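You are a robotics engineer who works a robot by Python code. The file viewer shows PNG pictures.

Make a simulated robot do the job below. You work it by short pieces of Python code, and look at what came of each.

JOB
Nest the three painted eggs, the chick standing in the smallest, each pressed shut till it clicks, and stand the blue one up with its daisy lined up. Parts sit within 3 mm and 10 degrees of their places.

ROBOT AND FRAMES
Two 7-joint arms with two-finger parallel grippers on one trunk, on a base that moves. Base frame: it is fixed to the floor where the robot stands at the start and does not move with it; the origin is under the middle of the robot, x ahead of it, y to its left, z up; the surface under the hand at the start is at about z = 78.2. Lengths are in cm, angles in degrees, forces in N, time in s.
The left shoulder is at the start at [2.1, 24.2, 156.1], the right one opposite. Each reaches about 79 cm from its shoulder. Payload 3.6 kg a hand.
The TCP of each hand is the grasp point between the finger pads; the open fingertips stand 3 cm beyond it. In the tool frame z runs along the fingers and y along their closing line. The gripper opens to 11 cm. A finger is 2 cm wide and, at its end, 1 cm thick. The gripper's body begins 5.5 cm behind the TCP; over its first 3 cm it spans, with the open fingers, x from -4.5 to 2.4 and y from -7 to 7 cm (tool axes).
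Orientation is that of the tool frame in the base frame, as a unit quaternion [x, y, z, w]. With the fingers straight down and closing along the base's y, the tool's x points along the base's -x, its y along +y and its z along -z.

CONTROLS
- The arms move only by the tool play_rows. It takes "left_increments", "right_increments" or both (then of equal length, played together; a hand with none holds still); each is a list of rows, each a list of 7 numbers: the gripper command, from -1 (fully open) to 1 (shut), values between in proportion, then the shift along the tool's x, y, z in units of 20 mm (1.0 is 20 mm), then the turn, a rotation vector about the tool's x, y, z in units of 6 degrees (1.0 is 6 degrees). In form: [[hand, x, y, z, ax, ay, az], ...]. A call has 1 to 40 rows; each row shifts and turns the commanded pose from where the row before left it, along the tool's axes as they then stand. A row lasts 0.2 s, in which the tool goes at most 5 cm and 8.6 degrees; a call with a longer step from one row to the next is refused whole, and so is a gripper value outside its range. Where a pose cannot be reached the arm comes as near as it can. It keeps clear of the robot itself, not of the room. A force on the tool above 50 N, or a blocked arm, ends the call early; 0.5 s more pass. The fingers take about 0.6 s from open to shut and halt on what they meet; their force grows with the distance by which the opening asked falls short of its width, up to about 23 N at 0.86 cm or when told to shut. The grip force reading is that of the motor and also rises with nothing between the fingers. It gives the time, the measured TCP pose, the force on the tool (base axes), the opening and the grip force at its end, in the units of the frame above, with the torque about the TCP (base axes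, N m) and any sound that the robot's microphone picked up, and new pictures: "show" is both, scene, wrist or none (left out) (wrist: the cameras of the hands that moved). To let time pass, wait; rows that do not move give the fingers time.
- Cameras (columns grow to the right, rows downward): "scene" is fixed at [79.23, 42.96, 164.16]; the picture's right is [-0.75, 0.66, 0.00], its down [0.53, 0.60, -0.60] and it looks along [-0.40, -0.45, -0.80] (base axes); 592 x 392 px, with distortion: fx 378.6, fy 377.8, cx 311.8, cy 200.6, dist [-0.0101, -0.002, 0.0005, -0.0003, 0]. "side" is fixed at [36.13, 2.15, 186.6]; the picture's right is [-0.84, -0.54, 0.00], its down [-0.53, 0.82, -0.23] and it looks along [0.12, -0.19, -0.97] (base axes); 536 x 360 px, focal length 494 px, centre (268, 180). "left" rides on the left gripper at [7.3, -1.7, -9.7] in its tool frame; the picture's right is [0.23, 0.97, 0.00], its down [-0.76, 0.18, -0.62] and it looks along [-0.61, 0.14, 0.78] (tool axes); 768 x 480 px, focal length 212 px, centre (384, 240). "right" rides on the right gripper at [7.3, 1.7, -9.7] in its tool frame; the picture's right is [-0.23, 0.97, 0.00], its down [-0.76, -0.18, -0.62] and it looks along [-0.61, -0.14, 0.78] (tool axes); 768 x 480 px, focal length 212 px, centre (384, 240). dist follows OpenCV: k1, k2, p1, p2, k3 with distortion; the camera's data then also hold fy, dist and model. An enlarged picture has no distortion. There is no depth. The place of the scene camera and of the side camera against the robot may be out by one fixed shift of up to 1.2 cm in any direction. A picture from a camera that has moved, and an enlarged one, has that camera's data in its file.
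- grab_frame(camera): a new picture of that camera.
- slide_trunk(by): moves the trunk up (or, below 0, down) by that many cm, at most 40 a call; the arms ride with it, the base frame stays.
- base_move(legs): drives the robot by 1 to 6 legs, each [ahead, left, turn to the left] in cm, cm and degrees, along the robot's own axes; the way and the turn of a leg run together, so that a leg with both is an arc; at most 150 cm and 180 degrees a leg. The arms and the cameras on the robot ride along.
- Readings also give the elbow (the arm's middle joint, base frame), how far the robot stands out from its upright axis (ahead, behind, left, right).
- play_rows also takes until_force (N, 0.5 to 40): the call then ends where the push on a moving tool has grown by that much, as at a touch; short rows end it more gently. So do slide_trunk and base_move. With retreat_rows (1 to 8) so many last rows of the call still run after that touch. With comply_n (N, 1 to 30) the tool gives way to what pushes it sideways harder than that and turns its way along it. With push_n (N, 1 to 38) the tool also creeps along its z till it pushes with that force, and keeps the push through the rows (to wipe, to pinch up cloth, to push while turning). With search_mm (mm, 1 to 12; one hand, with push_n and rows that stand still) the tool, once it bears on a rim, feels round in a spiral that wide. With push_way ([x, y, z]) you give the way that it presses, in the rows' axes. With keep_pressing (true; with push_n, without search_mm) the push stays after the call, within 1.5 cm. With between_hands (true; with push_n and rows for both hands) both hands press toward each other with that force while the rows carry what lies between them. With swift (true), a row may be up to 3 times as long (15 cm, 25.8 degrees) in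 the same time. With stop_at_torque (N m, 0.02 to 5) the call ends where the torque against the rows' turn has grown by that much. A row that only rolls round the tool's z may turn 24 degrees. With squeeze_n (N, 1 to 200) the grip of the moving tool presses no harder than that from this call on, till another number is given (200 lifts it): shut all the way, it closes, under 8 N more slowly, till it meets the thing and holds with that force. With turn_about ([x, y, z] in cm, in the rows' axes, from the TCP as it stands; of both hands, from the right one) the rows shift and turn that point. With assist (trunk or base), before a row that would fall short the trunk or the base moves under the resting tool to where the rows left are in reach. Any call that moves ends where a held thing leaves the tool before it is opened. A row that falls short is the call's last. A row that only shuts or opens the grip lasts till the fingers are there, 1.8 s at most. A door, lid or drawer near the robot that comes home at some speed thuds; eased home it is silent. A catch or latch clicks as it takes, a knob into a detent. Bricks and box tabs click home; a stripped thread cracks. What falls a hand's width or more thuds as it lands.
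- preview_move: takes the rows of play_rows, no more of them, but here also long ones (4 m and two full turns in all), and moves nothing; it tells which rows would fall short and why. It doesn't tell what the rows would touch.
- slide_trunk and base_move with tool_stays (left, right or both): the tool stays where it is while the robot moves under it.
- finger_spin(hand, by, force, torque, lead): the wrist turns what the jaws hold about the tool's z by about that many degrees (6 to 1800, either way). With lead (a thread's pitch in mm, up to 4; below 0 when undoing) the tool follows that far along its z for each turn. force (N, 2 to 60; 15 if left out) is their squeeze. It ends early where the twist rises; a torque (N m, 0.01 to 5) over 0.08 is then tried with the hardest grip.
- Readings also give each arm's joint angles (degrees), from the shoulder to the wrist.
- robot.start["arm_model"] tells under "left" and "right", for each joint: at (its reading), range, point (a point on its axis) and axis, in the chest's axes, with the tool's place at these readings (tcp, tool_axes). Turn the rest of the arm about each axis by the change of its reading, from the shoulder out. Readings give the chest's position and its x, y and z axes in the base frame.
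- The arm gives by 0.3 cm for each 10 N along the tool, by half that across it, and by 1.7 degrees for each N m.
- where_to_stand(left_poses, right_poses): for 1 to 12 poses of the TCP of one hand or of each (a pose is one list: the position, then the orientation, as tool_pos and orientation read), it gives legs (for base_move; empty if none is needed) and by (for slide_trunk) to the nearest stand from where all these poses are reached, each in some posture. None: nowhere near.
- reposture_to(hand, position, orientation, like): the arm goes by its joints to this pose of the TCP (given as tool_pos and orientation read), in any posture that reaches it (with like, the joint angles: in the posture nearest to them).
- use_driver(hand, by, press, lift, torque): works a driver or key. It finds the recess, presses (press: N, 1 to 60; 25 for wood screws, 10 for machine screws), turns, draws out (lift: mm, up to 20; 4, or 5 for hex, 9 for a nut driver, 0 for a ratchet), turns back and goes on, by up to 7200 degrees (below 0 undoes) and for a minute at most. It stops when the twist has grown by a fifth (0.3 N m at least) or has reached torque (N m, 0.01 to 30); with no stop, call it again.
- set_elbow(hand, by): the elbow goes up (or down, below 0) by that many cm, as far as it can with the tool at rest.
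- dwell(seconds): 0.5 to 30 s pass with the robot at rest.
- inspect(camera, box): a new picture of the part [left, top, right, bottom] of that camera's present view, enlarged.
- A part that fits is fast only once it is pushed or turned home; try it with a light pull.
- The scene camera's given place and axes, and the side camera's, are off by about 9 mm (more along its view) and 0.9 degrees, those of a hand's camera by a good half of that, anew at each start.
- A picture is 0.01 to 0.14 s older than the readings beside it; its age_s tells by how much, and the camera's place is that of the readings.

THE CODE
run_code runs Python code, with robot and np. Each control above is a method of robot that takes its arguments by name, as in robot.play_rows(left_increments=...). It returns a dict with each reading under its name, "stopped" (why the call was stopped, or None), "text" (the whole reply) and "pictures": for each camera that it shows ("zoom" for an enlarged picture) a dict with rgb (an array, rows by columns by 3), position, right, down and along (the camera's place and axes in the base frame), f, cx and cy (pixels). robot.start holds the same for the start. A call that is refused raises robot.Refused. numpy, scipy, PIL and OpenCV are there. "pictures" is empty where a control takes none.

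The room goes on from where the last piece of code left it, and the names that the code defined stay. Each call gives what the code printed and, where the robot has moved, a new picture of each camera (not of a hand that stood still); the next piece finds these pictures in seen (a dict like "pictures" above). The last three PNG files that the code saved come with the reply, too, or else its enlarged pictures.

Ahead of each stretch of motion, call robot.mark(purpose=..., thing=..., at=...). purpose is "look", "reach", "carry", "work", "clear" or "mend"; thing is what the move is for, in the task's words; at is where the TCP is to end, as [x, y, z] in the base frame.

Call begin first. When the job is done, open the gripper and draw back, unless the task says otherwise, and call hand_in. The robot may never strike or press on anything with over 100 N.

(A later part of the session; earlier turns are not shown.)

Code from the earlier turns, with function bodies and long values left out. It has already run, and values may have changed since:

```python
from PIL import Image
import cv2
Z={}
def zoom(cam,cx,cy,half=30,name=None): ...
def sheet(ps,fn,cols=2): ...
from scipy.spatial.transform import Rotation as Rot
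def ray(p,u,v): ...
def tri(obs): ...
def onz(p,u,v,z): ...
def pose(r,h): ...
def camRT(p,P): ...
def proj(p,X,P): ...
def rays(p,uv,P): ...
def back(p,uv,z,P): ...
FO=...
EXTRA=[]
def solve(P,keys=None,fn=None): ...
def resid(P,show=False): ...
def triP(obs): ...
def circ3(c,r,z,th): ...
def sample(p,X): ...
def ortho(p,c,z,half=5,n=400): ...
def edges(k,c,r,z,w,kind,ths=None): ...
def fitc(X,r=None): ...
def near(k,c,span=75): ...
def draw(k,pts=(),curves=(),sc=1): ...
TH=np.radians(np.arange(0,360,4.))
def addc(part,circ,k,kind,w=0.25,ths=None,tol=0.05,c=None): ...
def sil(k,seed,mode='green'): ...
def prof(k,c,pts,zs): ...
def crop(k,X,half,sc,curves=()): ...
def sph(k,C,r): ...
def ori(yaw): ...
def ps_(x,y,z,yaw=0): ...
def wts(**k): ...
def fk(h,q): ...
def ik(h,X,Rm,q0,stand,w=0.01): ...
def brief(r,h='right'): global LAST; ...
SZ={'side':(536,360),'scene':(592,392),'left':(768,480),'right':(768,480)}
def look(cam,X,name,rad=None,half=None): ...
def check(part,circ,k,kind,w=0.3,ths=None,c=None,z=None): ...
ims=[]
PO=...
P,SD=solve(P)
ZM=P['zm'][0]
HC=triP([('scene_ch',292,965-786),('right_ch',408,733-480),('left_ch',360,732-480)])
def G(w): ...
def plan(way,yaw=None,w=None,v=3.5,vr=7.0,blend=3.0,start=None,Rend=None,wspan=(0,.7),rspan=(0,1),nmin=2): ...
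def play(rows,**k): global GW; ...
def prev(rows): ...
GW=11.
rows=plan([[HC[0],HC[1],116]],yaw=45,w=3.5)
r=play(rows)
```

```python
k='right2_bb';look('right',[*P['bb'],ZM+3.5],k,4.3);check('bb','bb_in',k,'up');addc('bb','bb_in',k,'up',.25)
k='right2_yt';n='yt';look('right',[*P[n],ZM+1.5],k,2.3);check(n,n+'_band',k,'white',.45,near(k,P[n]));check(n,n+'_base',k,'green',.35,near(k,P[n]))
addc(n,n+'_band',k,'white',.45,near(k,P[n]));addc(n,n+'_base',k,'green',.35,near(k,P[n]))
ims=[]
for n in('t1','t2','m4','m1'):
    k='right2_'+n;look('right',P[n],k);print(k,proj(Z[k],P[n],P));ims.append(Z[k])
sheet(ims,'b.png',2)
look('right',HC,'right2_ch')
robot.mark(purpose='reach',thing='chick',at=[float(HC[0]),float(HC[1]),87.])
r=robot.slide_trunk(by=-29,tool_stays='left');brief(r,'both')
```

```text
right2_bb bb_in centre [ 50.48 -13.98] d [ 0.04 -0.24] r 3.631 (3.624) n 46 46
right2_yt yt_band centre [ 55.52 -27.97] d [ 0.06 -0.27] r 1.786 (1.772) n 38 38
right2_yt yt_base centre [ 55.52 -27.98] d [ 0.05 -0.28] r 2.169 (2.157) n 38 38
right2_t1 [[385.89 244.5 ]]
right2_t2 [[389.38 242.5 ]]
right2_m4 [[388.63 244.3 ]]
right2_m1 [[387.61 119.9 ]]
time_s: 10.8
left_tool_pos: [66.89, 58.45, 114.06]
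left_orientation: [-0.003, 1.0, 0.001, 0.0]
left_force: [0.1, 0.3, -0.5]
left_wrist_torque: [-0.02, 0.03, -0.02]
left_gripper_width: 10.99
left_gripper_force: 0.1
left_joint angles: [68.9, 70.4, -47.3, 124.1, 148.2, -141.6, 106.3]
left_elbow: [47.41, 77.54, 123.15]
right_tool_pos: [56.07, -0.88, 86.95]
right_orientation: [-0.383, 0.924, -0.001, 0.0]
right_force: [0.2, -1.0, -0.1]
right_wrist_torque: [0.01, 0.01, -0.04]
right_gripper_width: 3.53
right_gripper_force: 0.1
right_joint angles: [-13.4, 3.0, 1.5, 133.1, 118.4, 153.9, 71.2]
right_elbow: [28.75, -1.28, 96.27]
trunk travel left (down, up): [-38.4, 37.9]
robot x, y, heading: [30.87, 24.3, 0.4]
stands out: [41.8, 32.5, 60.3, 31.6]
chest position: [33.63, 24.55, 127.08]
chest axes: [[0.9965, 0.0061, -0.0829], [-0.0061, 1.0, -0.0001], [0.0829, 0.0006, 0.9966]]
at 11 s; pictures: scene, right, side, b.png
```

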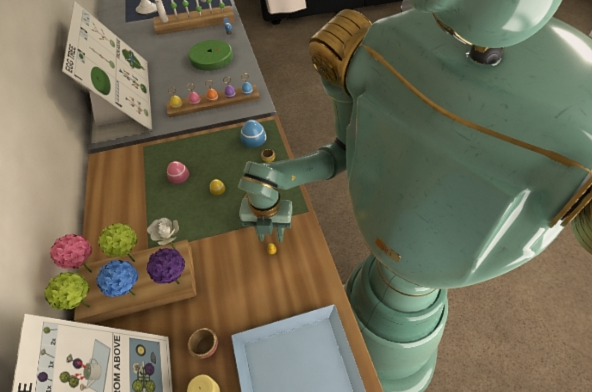

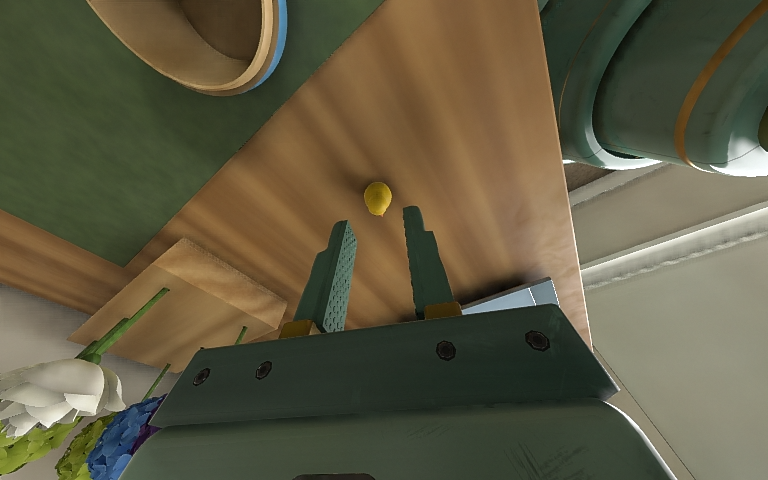

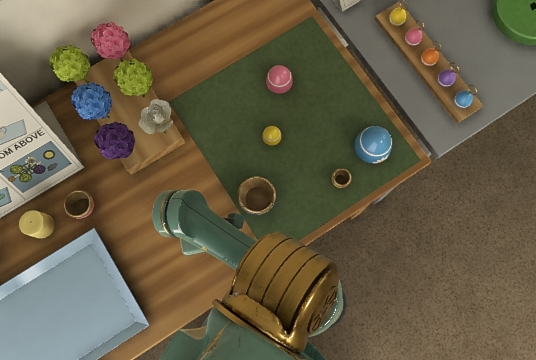

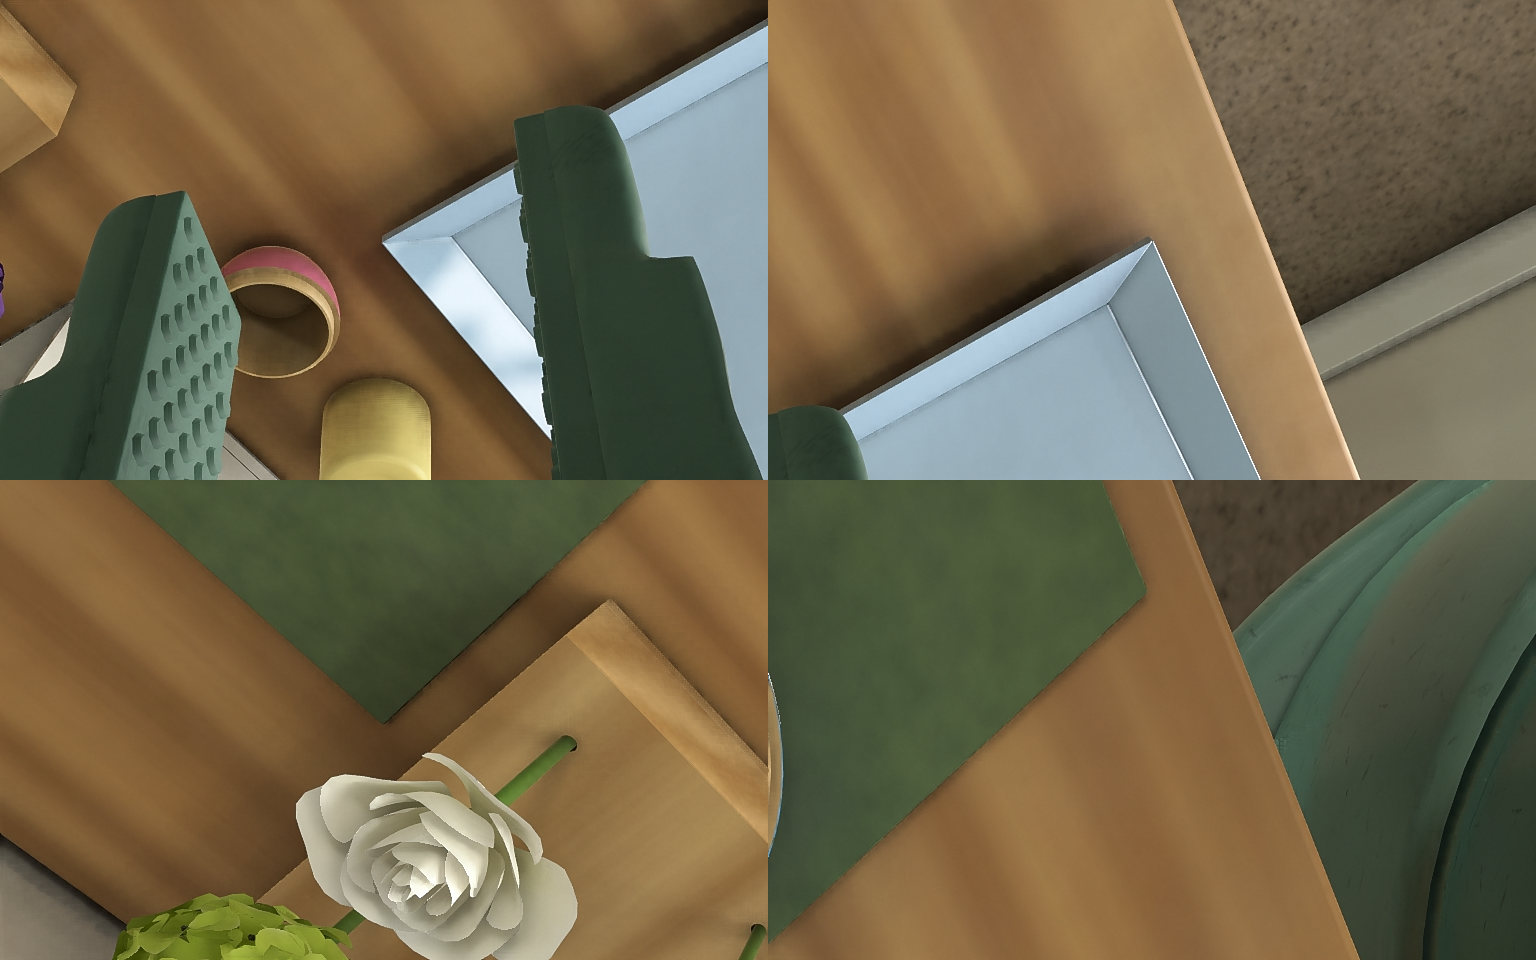

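```python
PO+=[('t1','right2_t1',382,243),('u1','right2_t1',452,236),('t2','right2_t2',1153-768,240),('u2','right2_t2',1108-768,305),('m4','right2_m4',385,723-480),('m1','right2_m1',1148-768,592-480)]
ims=[]
for n in('m4','t2'):
    k='right3_'+n;look('right',P[n],k);print(k,proj(Z[k],P[n],P));ims.append(Z[k])
look('right',HC,'right3_ch');ims.append(draw('right3_ch',curves=[sph('right3_ch',HC,.8)]))
k='right3_bb';look('right',[*P['bb'],ZM+4.5],k,4.3);check('bb','bb_in',k,'up');ims.append(draw(k,curves=[circ3(P['bb'],3.62,ZM+4.68,TH)]))
sheet(ims,'a.png',2)
def fpts(w=None,tool=None):
    t,R=tool or pose(LAST,'right');w=LAST['right_gripper_width'] if w is None else w
    return np.array([t+R@[sx*P['fing'][0],sy*(w/2+P['fing'][1]-5.5),P['fing'][2]] for sx in(1,-1) for sy in(1,-1)])
look('scene',HC+[0,0,2],'scene3_f');print(proj(Z['scene3_f'],fpts(),P))
Image.fromarray(draw('scene3_f',pts=proj(Z['scene3_f'],fpts(),P),sc=2)).save('b.png')
```

```text
right3_m4 [[388.63 240.85]]
right3_t2 [[388.98 241.96]]
right3_bb bb_in centre [ 50.48 -13.98] d [ 0.04 -0.24] r 3.610 (3.624) n 12 12
[[345.99 165.34]
 [256.91 161.02]
 [340.91 203.98]
 [250.7  199.53]]
at 11 s; pictures: a.png, b.png
```

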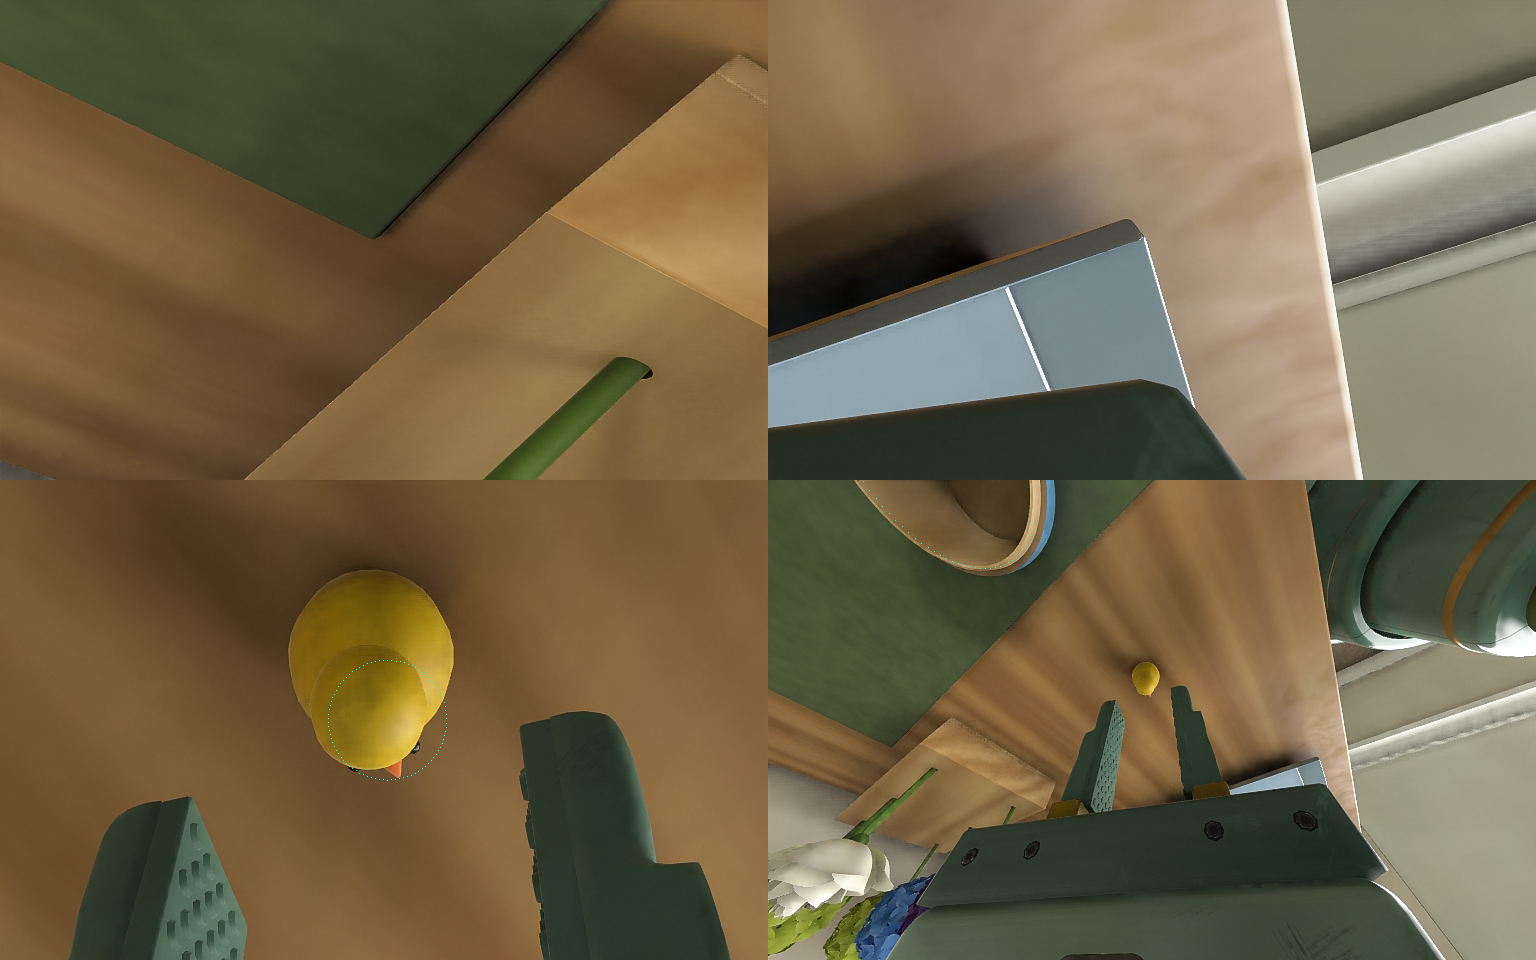

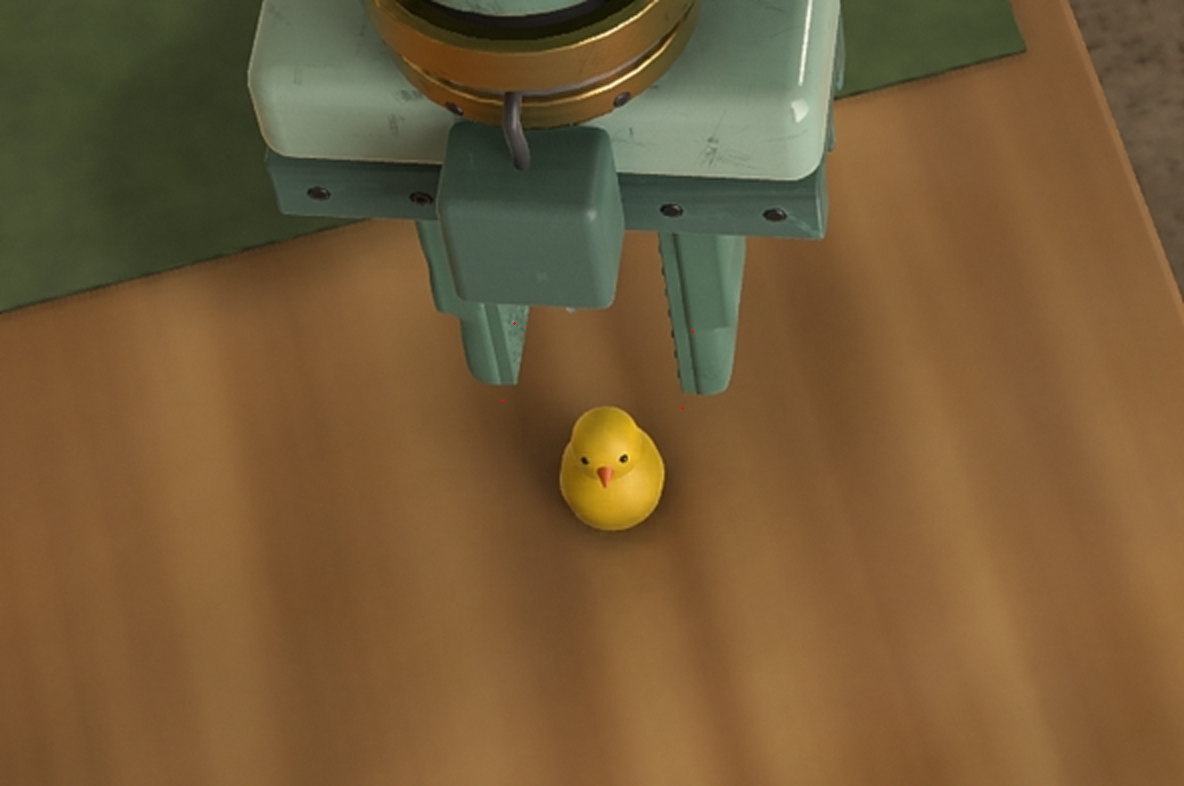

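```python
PO+=[('m4','right3_m4',375,239),('t2','right3_t2',1143-768,237),('u2','right3_t2',1007-768,288),
 ('hc','right3_ch',369,709-480),('hc','scene_ch',292,179.5),('hc','right_ch',408,253),('hc','left_ch',361,251.5),('hc','side_ch',264,176)]
P['hc']=HC.copy()
addc('bb','bb_in','right3_bb','up',.2,ths=TH,c=P['bb']+[0.04,-.24])
FO2=[(k,sx,sy,u,v,11.,Z[k]['tool']) for k,sx,sy,u,v in FO if not(k=='right_fb' and sx==-1)]
t3=pose(LAST,'right')
FO2+=[('right2_t1',1,-1,186,191,3.53,Z['right2_t1']['tool']),('right2_t1',-1,-1,241,322,3.53,Z['right2_t1']['tool']),('right2_t1',1,1,515,120,3.53,Z['right2_t1']['tool']),
('right3_ch',1,-1,191,317,3.53,t3),('right3_ch',1,1,521,246,3.53,t3),
('scene3_f',-1,-1,258.3,191.8,3.53,t3),('scene3_f',-1,1,341.3,195.8,3.53,t3)]
for k in Z: Z[k]['view']='v_'+k.split('_')[0]
Z['scene3_f']['view']='v_none'
def camRT(p,P):
    if 'R' not in p:
        R=np.stack([p['right'],p['down'],p['along']],1).astype(float);U,_,Vt=np.linalg.svd(R);p['R']=U@Vt
    R=p['R'];c=P['cam_'+p['cam']]
    R2,t=R@cv2.Rodrigues(np.radians(c[3:6]))[0], np.array(p['position'])+R@c[:3]
    v=P.get(p.get('view'))
    if v is not None: R2=cv2.Rodrigues(np.radians(v[3:6]))[0]@R2;t=t+v[:3]
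    return R2,t
for v in['right','right1','right2','right3','left','left1']:P['v_'+v]=np.zeros(6)
FO.clear()
def fres(P,show=False):
    out=[]
    for k,sx,sy,u,v,w,(t,R) in FO2:
        X=t+R@[sx*P['fing'][0],sy*(w/2+P['fing'][1]-5.5),P['fing'][2]]
        p=dict(Z[k],view=None)
        if k=='scene3_f':X=X+P['v_right3'][:3]
        e=proj(p,X,P)[0]-[u,v];out.append(e/(1.5 if k.startswith('scene') else 2.5))
        if show:print(k,e)
    return np.concatenate(out)
EXTRA[1:]=[fres,lambda P:np.concatenate([P[k]/[.05,.05,.05,.1,.1,.1] for k in P if k.startswith('v_')])]
import time;t0=time.time()
P,SD=solve(P);fres(P,1);ZM=P['zm'][0];print(time.time()-t0,(resid(P)**2).sum())
for k in P:print(k,P[k],SD[k])
for k in['right_bb','right1_pb','right2_t1','right3_ch']:
    t,R=Z[k]['tool'];print(k,R.T@(Z[k]['position']-t),(R.T@Z[k]['along']).round(4).tolist())
```

```text
right_fa [-1.11 -7.53]
right_fa [-1.11 -5.19]
right_fb [-3.27 -8.62]
left_fa [ 0.7  -0.43]
left_fa [-0.24  0.5 ]
left_fb [-0.34 -1.14]
left_fb [0.33 1.28]
right2_t1 [-2.34  1.85]
right2_t1 [-0.98  2.91]
right2_t1 [-1.68  1.65]
right3_ch [12.58  2.69]
right3_ch [10.96  2.94]
scene3_f [1.46 0.08]
scene3_f [1.44 0.21]
4.401359558105469 153.74330546772586
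cam_side [-0.14  0.03  0.77 -0.02 -0.6   0.24] [0.2  0.2  0.17 0.11 0.11 0.07]
cam_scene [-1.11  0.64 -0.38  0.09 -0.26  0.42] [0.14 0.17 0.17 0.08 0.08 0.07]
cam_left [ 0.12  0.31  0.66 -0.12  0.17 -0.4 ] [0.03 0.1  0.13 0.13 0.1  0.08]
cam_right [ 0.48 -1.07  0.2  -0.15 -0.54  0.74] [0.02 0.1  0.12 0.09 0.08 0.08]
t2 [54.91 20.73 79.92] [0.06 0.05 0.17]
t1 [76.73 10.81 79.98] [0.07 0.05 0.17]
m4 [ 80.62 -22.    78.16] [0.09 0.07 0.16]
m3 [ 63.98 -58.9   78.16] [0.09 0.09 0.16]
u1 [75.65 13.72 78.7 ] [0.07 0.05 0.17]
m1 [41.11 -4.06 78.16] [0.05 0.05 0.16]
u2 [57.85 21.8  78.71] [0.06 0.05 0.17]
m2 [ 24.37 -40.94  78.16] [0.07 0.07 0.16]
fing [0.96 5.57 2.89] [0.01 0.02 0.15]
zm [78.16] [0.16]
bb [ 50.75 -13.8 ] [0.04 0.04]
bb_in [3.63 4.67] [0.01 0.03]
pb [82.35  8.37] [0.06 0.06]
pb_in [2.63 3.54] [0.01 0.05]
yb [ 37.4  -27.27] [0.05 0.05]
yb_in [1.68 2.87] [0.01 0.03]
bt [ 35.25 -38.11] [0.06 0.05]
bt_band [3.39 3.79] [0.01 0.04]
pt [ 61.62 -40.2 ] [0.06 0.05]
pt_band [2.57 2.93] [0.02 0.04]
yt [ 55.79 -27.78] [0.05 0.04]
yt_band [1.78 2.05] [0.01 0.03]
bt_base [4.1 0. ] [0.01 0.03]
pt_base [3.12 0.  ] [0.02 0.03]
yt_base [2.16 0.  ] [0.01 0.02]
hc [56.52 -0.91 80.56] [0.05 0.04 0.16]
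v_right [-0.01 -0.    0.01 -0.03  0.03  0.04] [0.04 0.04 0.04 0.06 0.07 0.05]
v_right1 [-0.    0.01  0.03  0.01 -0.02 -0.01] [0.04 0.04 0.04 0.07 0.07 0.06]
v_right2 [-0.01 -0.01 -0.03  0.01 -0.   -0.03] [0.04 0.04 0.04 0.07 0.07 0.06]
v_right3 [ 0.02  0.02 -0.01  0.06  0.04  0.04] [0.04 0.04 0.04 0.08 0.08 0.06]
v_left [-0.   -0.02  0.   -0.05  0.01 -0.02] [0.05 0.05 0.05 0.08 0.09 0.08]
v_left1 [ 0.01  0.   -0.01  0.03 -0.01  0.02] [0.05 0.05 0.05 0.08 0.09 0.08]
right_bb [ 7.22  1.71 -9.72] [-0.608, -0.1421, 0.781]
right1_pb [ 7.24  1.65 -9.52] [-0.6081, -0.1407, 0.7814]
right2_t1 [ 7.25  1.72 -9.59] [-0.6071, -0.1424, 0.7818]
right3_ch [ 7.31  1.58 -9.67] [-0.6055, -0.1413, 0.7831]
at 11 s; pictures: none, as the robot has not moved
```

```python
CT=np.array([7.27,1.70,-9.67])
al=np.array([-.6075,-.142,.7815]);al/=np.linalg.norm(al);ri=np.array([-.2276,.9738,0]);ri-=al*(ri@al);ri/=np.linalg.norm(ri)
RCT=np.stack([ri,np.cross(al,ri),al],1)
def toolof(p):
    camRT(p,P)
    if p['cam']=='left':
        M=np.diag([1,-1,1]);R=p['R']@(M@RCT@np.diag([-1,1,1])).T;return p['position']-R@(M@CT),R
    R=p['R']@RCT.T;return p['position']-R@CT,R
t3=toolof(Z['right3_ch'])
FO2=[(k,sx,sy,u,v,w,t3 if k=='scene3_f' else toolof(Z[k])) for k,sx,sy,u,v,w,_ in FO2]
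P,SD=solve(P);fres(P,1);ZM=P['zm'][0];print((resid(P)**2).sum())
for k in P:
    if k[0] not in 'mtu':print(k,P[k],SD[k])
def now():
    p=dict(robot.grab_frame(camera='right')['pictures']['right'],cam='right');t,R=toolof(p)
    t2,R2=pose(LAST,'right')
    print('tool by camera',t,'z-axis',R[:,2].round(4).tolist(),'yaw %.2f'%np.degrees(np.arctan2(-R[1,0],-R[0,0])),'reading',t2)
    return t,R
now()
```

```text
right_fa [0.8 0.2]
right_fa [0.06 1.22]
right_fb [-0.65  0.28]
left_fa [ 1.01 -0.07]
left_fa [ 0.01 -0.54]
left_fb [-0.35 -0.33]
left_fb [0.77 0.93]
right2_t1 [-0.82 -0.2 ]
right2_t1 [-0.3  -0.58]
right2_t1 [ 0.19 -0.48]
right3_ch [ 0.18 -0.2 ]
right3_ch [ 0.19 -0.48]
scene3_f [-0.69 -0.59]
scene3_f [-0.12 -0.48]
78.90167350893871
cam_side [-0.13  0.05  0.68 -0.01 -0.6   0.22] [0.2  0.2  0.17 0.11 0.11 0.07]
cam_scene [-1.09  0.66 -0.46  0.1  -0.26  0.41] [0.14 0.17 0.17 0.08 0.08 0.07]
cam_left [ 0.26  0.28  0.65 -0.13  0.16 -0.43] [0.03 0.1  0.12 0.13 0.1  0.08]
cam_right [ 0.48 -1.09  0.16 -0.16 -0.52  0.72] [0.02 0.1  0.12 0.09 0.08 0.07]
fing [0.96 5.59 2.9 ] [0.01 0.01 0.15]
zm [78.15] [0.16]
bb [ 50.74 -13.8 ] [0.04 0.04]
bb_in [3.63 4.67] [0.01 0.03]
pb [82.36  8.4 ] [0.06 0.06]
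pb_in [2.63 3.53] [0.01 0.06]
yb [ 37.37 -27.28] [0.05 0.05]
yb_in [1.68 2.87] [0.01 0.03]
bt [ 35.23 -38.13] [0.06 0.05]
bt_band [3.39 3.8 ] [0.01 0.04]
pt [ 61.62 -40.21] [0.06 0.05]
pt_band [2.57 2.93] [0.02 0.04]
yt [ 55.78 -27.79] [0.05 0.04]
yt_band [1.78 2.06] [0.01 0.03]
bt_base [4.11 0.01] [0.01 0.03]
pt_base [3.12 0.  ] [0.02 0.03]
yt_base [2.17 0.01] [0.01 0.02]
hc [56.5  -0.89 80.54] [0.05 0.05 0.16]
v_right [-0.01 -0.02  0.01 -0.04  0.03  0.02] [0.04 0.05 0.04 0.06 0.07 0.05]
v_right1 [ 0.    0.01  0.04  0.01 -0.03 -0.02] [0.04 0.04 0.04 0.06 0.07 0.06]
v_right2 [-0.01  0.01 -0.03  0.02 -0.   -0.04] [0.04 0.04 0.04 0.07 0.07 0.06]
v_right3 [ 0.01  0.07 -0.03  0.02  0.03  0.02] [0.04 0.04 0.04 0.07 0.08 0.06]
v_left [ 0.   -0.07  0.01 -0.07  0.01 -0.03] [0.05 0.06 0.05 0.09 0.09 0.08]
v_left1 [ 0.01  0.   -0.    0.   -0.03  0.03] [0.05 0.05 0.05 0.08 0.09 0.09]
tool by camera [56.11 -1.01 86.93] z-axis [-0.0014, -0.0034, -1.0] yaw 45.06 reading [56.07 -0.88 86.95]
at 11 s; pictures: none, as the robot has not moved
```

```python
tg=[56.5,-0.92,83.10]
rows=plan([[56.5,-.92,85],tg],yaw=45,start=now(),v=1.5)
robot.mark(purpose='reach',thing='chick',at=tg)
r=play(rows);t,R=now()
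look('right',P['hc'],'right4_ch');look('scene',P['hc'],'scene4')
print('head in tool',R.T@(P['hc']-t))
sheet([draw('right4_ch',curves=[sph('right4_ch',P['hc'],.8)],pts=proj(Z['right4_ch'],fpts(tool=(t,R)),P)),Z['scene4']],'a.png')
```

```text
tool by camera [56.11 -1.01 86.93] z-axis [-0.0014, -0.0034, -1.0] yaw 45.06 reading [56.07 -0.88 86.95]
time_s: 12.0
right_tool_pos: [56.56, -0.56, 83.03]
right_orientation: [-0.384, 0.923, 0.001, 0.002]
right_force: [-0.2, -0.6, 0.2]
right_wrist_torque: [0.0, -0.01, -0.01]
right_gripper_width: 3.53
right_gripper_force: 0.1
right_joint angles: [-14.5, -2.9, 4.6, 126.4, 128.0, 135.9, 78.7]
right_elbow: [28.1, 1.58, 96.53]
right joints allow a turn about the tool's z of: [0.0, -300.0]
trunk travel left (down, up): [-38.4, 37.9]
robot x, y, heading: [30.87, 24.3, 0.4]
stands out: [41.9, 32.5, 60.3, 31.6]
chest position: [33.6, 24.62, 126.91]
chest axes: [[0.9965, 0.0061, -0.0835], [-0.0061, 1.0, -0.0002], [0.0835, 0.0007, 0.9965]]
tool by camera [56.47 -0.83 82.85] z-axis [0.0019, 0.0033, -1.0] yaw 45.12 reading [56.56 -0.56 83.03]
head in tool [ 0.03 -0.07  2.3 ]
at 12 s; pictures: scene, right, side, a.png
```

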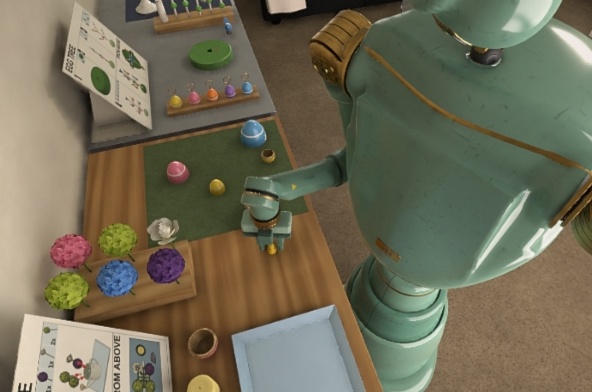

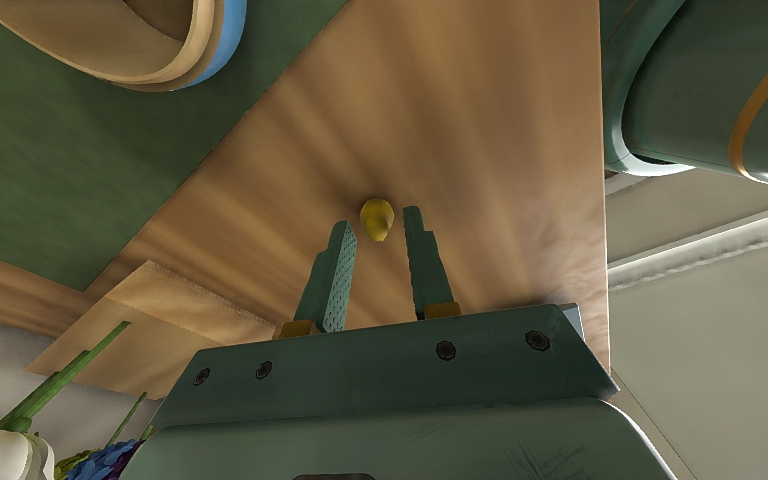

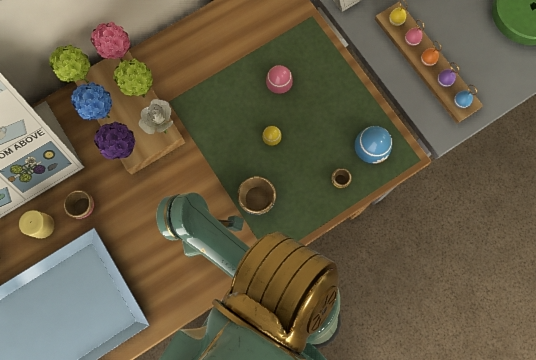

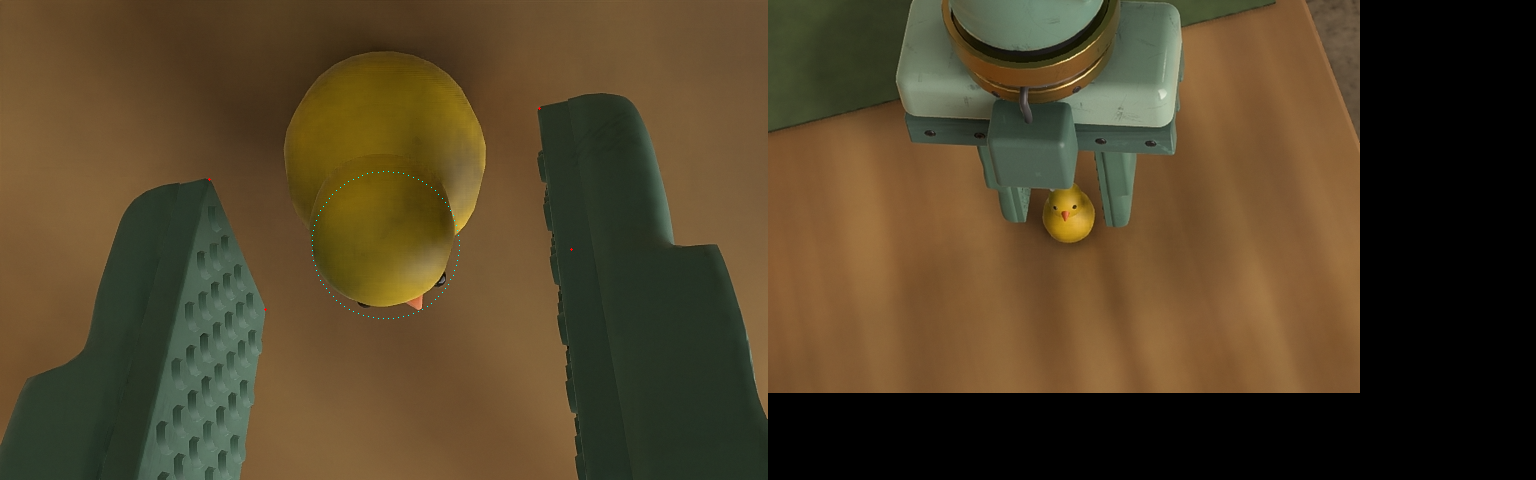

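```python
def locate(view,pts=(),circs=(),fing=(),extra=None,keys=()):
    # refine the hand camera's pose of this view from known things
    global P
    ks=[k for k in Z if k.split('_')[0]==view]
    for k in ks:Z[k]['view']='v_'+view
    P['v_'+view]=np.zeros(6);p0=Z[ks[0]];t0,R0_=toolof(p0);t1,R1=p0['tool'];w=LAST['right_gripper_width']
    def tl(Q):
        v=Q['v_'+view];D=cv2.Rodrigues(np.radians(v[3:]))[0];return p0['position']+v[:3]+D@(t0-p0['position']),D@R0_
    def f(Q):
        t,R=tl(Q);out=[(t-t0)/.12,Q['v_'+view][3:]/.15,(t-t1)/.12,np.degrees(Rot.from_matrix(R@R1.T).as_rotvec())/.2]
        for X,k,u,v in pts: out.append((proj(Z[k],X,Q)[0]-[u,v])/2)
        for c,r_,z_,k,uv in circs:
            e=np.linalg.norm(back(Z[k],uv,z_,Q)[:,:2]-c,axis=1)-r_;out.append(e/0.03*np.sqrt(6/len(e)))
        for k,sx,sy,u,v in fing:
            out.append((proj(Z[k],t+R@[sx*Q['fing'][0],sy*(w/2+Q['fing'][1]-5.5),Q['fing'][2]],Q)[0]-[u,v])/1.2)
        if extra: out.append(extra(Q,t,R))
        return np.concatenate(out)
    P,sd=solve(P,['v_'+view,*keys],f);t,R=tl(P)
    print('located',t,'z-axis',R[:,2].round(4).tolist(),'yaw %.2f'%np.degrees(np.arctan2(-R[1,0],-R[0,0])),'sd',sd['v_'+view][:3],'chi2 %.1f'%(f(P)**2).sum())
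    return t,R
t,R=locate('right4',pts=[(P['hc'],'right4_ch',383,232)],fing=[('scene4',-1,-1,1026-768,221.5),('scene4',-1,1,1106-768,225.5)])
print('head in tool',R.T@(P['hc']-t))
```

```text
located [56.52 -0.76 82.98] z-axis [0.0022, 0.0033, -1.0] yaw 45.14 sd [0.04 0.04 0.04] chi2 5.5
head in tool [ 0.11 -0.09  2.43]
at 12 s; pictures: none, as the robot has not moved
```

```python
robot.mark(purpose='reach',thing='chick',at=[56.5,-0.89,83.08])
r=play([[1,.05,-.04,-.05,0,0,0],[1,0,0,0,0,0,0]],squeeze_n=7);t,R=now()
look('right',P['hc'],'right5_ch');look('scene',P['hc'],'scene5')
sheet([draw('right5_ch',curves=[sph('right5_ch',P['hc'],.8)]),Z['scene5']],'a.png')
```

```text
time_s: 12.9
right_tool_pos: [56.61, -0.75, 83.05]
right_orientation: [-0.384, 0.923, 0.001, 0.002]
right_force: [0.5, 0.6, 0.4]
right_wrist_torque: [-0.03, 0.0, -0.01]
right_gripper_width: 2.29
right_gripper_force: 0.1
right_joint angles: [-14.4, -2.7, 4.7, 126.4, 128.0, 136.3, 78.5]
right_elbow: [28.23, 1.37, 96.42]
right joints allow a turn about the tool's z of: [0.0, -300.0]
trunk travel left (down, up): [-38.4, 37.9]
robot x, y, heading: [30.87, 24.3, 0.4]
stands out: [41.9, 32.5, 60.3, 31.7]
chest position: [33.6, 24.61, 126.91]
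chest axes: [[0.9965, 0.0061, -0.0834], [-0.0061, 1.0, -0.0001], [0.0834, 0.0006, 0.9965]]
tool by camera [56.74 -0.87 83.06] z-axis [0.003, 0.0044, -1.0] yaw 45.12 reading [56.61 -0.75 83.05]
at 13 s; pictures: scene, right, side, a.png
```

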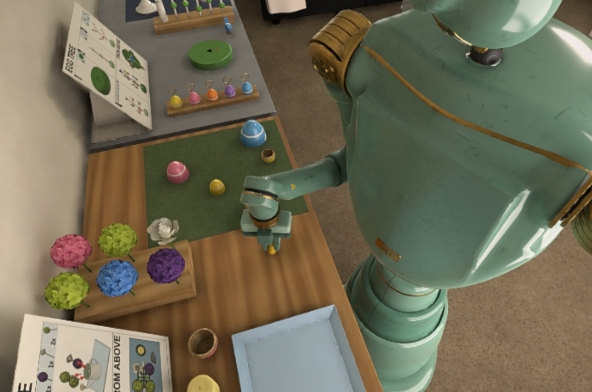

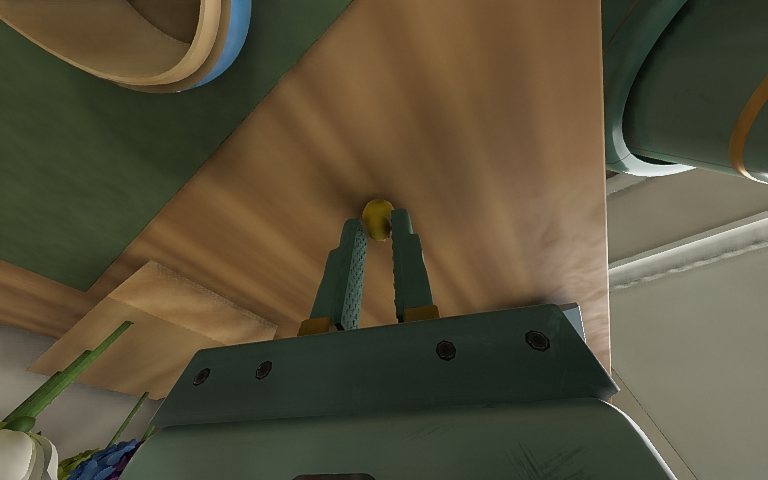

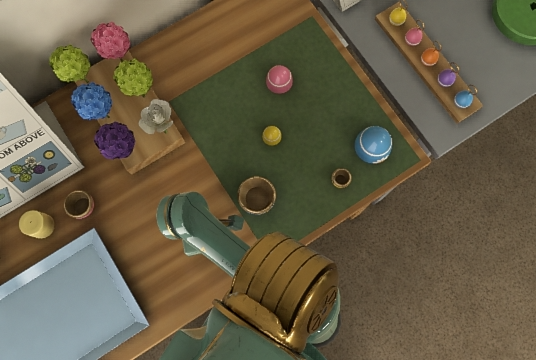

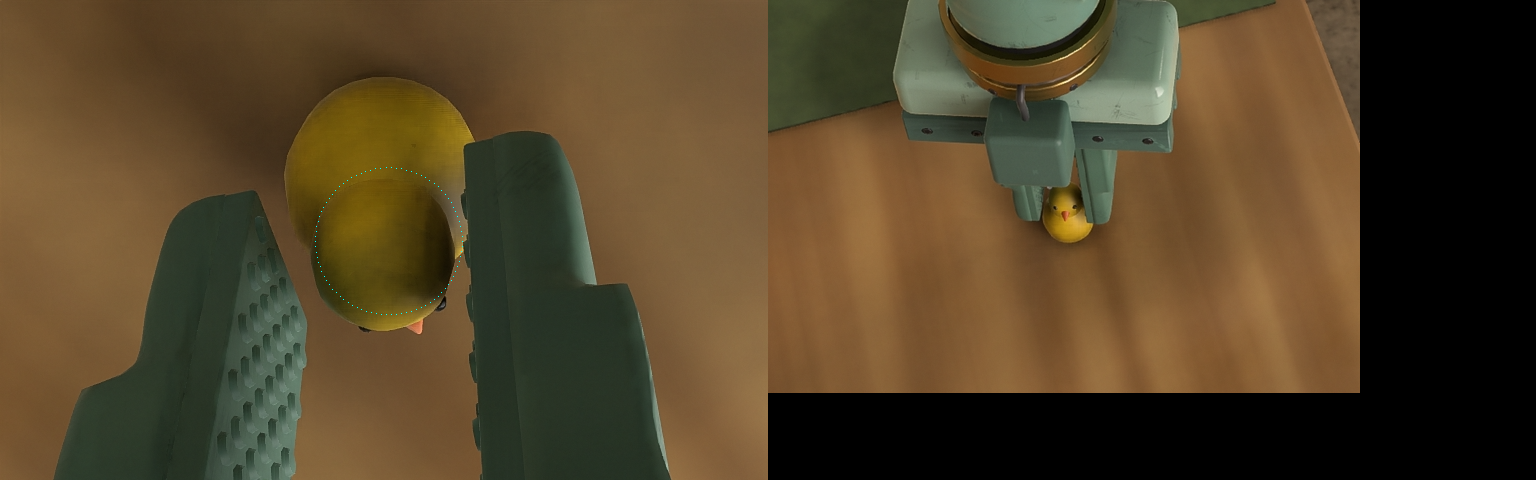

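```python
r=play([[1,0,0,0,0,0,0]]*3,squeeze_n=7);t,R=now()
look('right',P['hc'],'right5_ch');look('scene',P['hc'],'scene5')
sheet([draw('right5_ch',curves=[sph('right5_ch',P['hc'],.8)]),Z['scene5']],'a.png')
```

```text
time_s: 14.2
right_tool_pos: [56.56, -0.74, 83.1]
right_orientation: [-0.384, 0.923, 0.001, 0.002]
right_force: [0.0, -0.3, 0.8]
right_mean force: [-0.09, -0.52, 0.6]
right_wrist_torque: [-0.01, 0.0, 0.0]
right_gripper_width: 1.4
right_gripper_force: 5.9
right_joint angles: [-14.5, -2.7, 4.7, 126.6, 127.8, 136.4, 78.4]
right_elbow: [28.23, 1.37, 96.42]
right joints allow a turn about the tool's z of: [0.0, -300.0]
trunk travel left (down, up): [-38.4, 37.9]
robot x, y, heading: [30.87, 24.3, 0.4]
stands out: [41.9, 32.5, 60.3, 31.7]
chest position: [33.59, 24.61, 126.91]
chest axes: [[0.9965, 0.0061, -0.0834], [-0.0061, 1.0, -0.0001], [0.0834, 0.0006, 0.9965]]
tool by camera [56.53 -0.96 83.23] z-axis [0.0018, 0.0038, -1.0] yaw 45.08 reading [56.56 -0.74 83.1 ]
at 14 s; pictures: scene, right, side, a.png
```

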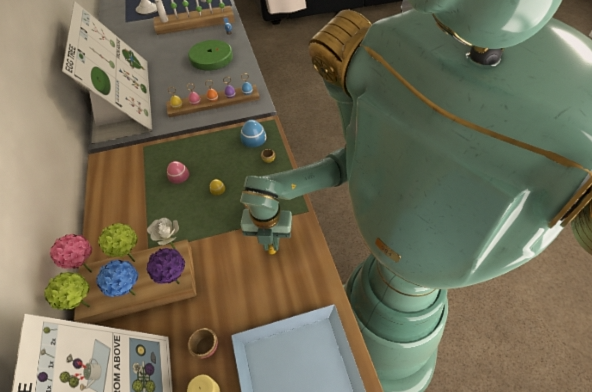

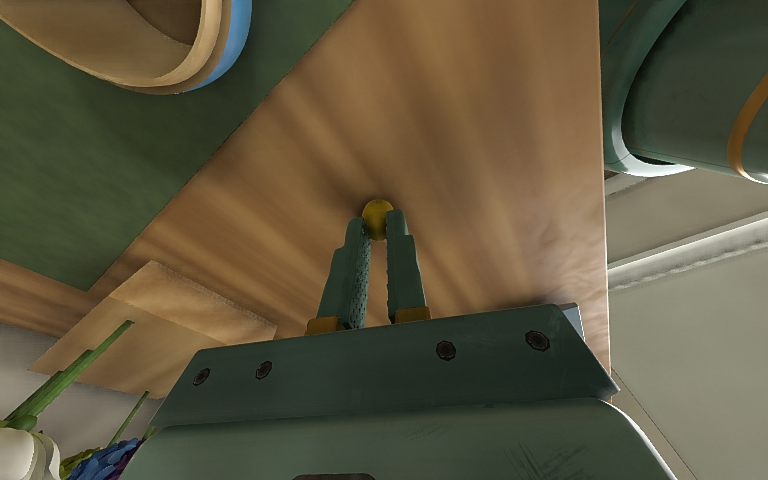

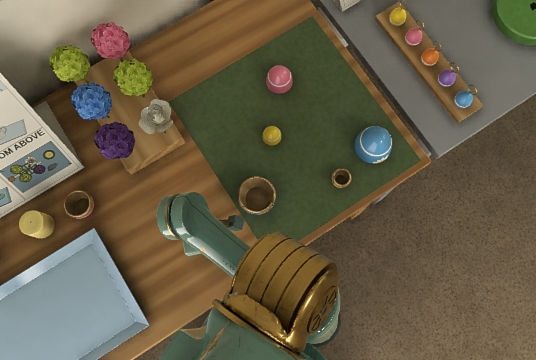

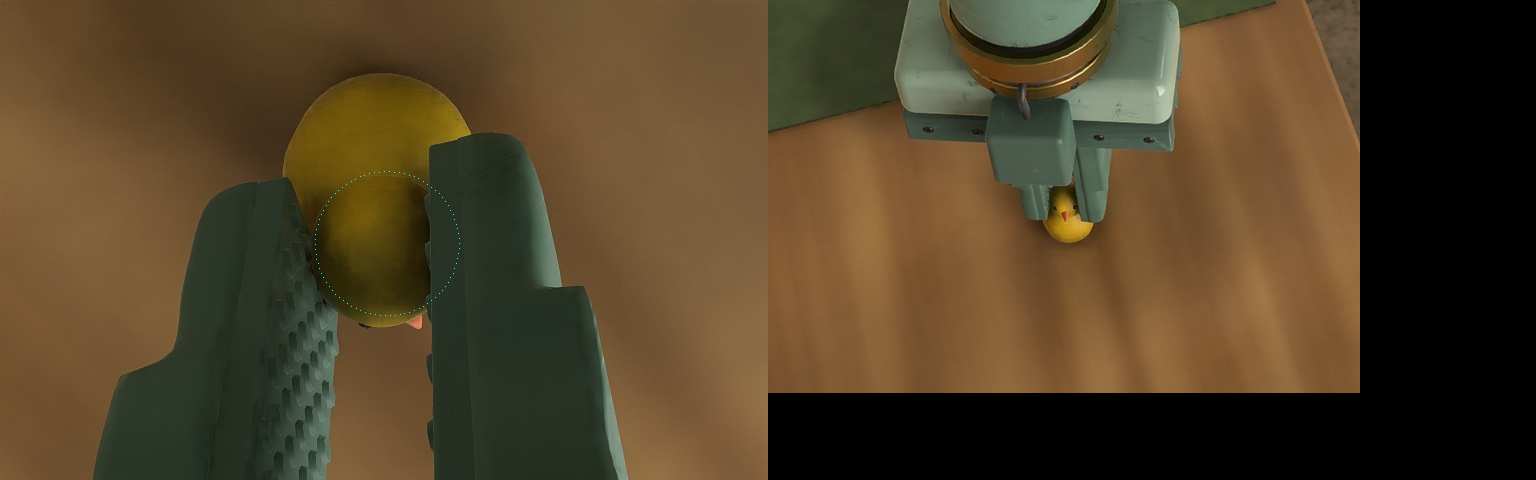

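```python
t,R=locate('right5',pts=[(P['hc'],'right5_ch',382,252.5)],fing=[('scene5',-1,-1,1046-768,220),('scene5',-1,1,1081-768,221.5)])
HT=R.T@(P['hc']-t);print('head in tool',HT)
yb=P['yb']
rows=plan([[56.3,-1.2,90.5],[yb[0]+.5,yb[1]+.7,90.5],[*yb,87.3]],yaw=-20,start=(t,R),v=3.5,blend=[3.5,6],rspan=(.08,.95));prev(rows)
```

```text
located [56.51 -0.91 83.06] z-axis [0.0022, 0.0036, -1.0] yaw 45.11 sd [0.04 0.04 0.04] chi2 4.9
head in tool [0.01 0.01 2.51]
17 every row is in reach
at 14 s; pictures: scene, side
```

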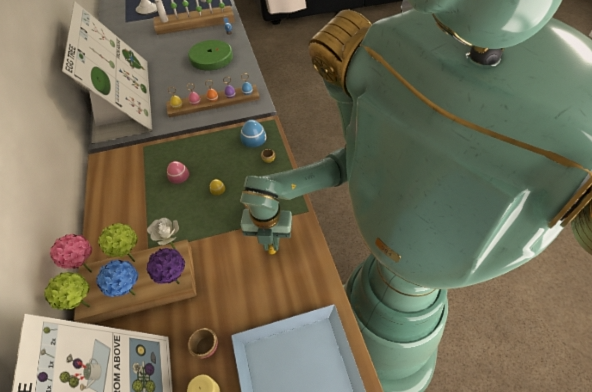

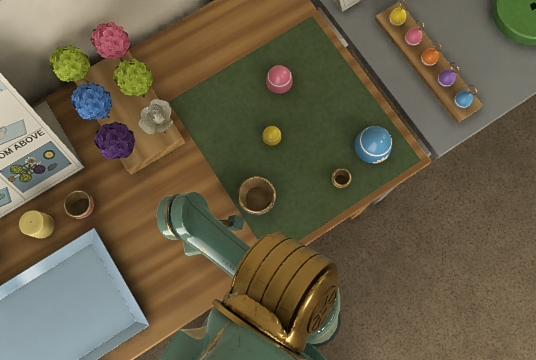

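```python
robot.mark(purpose='carry',thing='chick',at=[float(yb[0]),float(yb[1]),83.9])
r=play(rows);t,R=now()
look('right',[*yb,ZM+3.5],'right6_yb',2.6);look('scene',[*yb,ZM+3],'scene6');look('side',[*yb,ZM+3],'side6')
x=check('yb','yb_in','right6_yb','up')
sheet([draw('right6_yb',curves=[sph('right6_yb',t+R@HT,.8),circ3(yb,1.68,ZM+2.87,TH)]),Z['scene6'],Z['side6']],'a.png')
```

```text
time_s: 17.9
right_tool_pos: [37.31, -27.37, 87.38]
right_orientation: [0.173, 0.985, 0.002, 0.001]
right_force: [0.1, 1.2, 0.4]
right_wrist_torque: [0.02, 0.01, 0.01]
right_gripper_width: 1.4
right_gripper_force: 5.9
right_joint angles: [-20.8, 1.9, 69.6, 121.2, 149.0, 144.9, 85.3]
right_elbow: [23.18, -3.45, 98.26]
right joints allow a turn about the tool's z of: [140.0, -270.0]
trunk travel left (down, up): [-38.4, 37.9]
robot x, y, heading: [30.86, 24.3, 0.4]
stands out: [41.9, 32.5, 60.2, 58.1]
chest position: [33.58, 24.6, 126.92]
chest axes: [[0.9965, 0.0061, -0.0833], [-0.0061, 1.0, 0.0], [0.0833, 0.0005, 0.9965]]
tool by camera [ 37.43 -27.5   87.39] z-axis [-0.0007, 0.0033, -1.0] yaw -19.94 reading [ 37.31 -27.37  87.38]
right6_yb yb_in centre [ 37.48 -27.32] d [ 0.1  -0.03] r 1.690 (1.683) n 40 40
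at 18 s; pictures: scene, right, side, a.png
```

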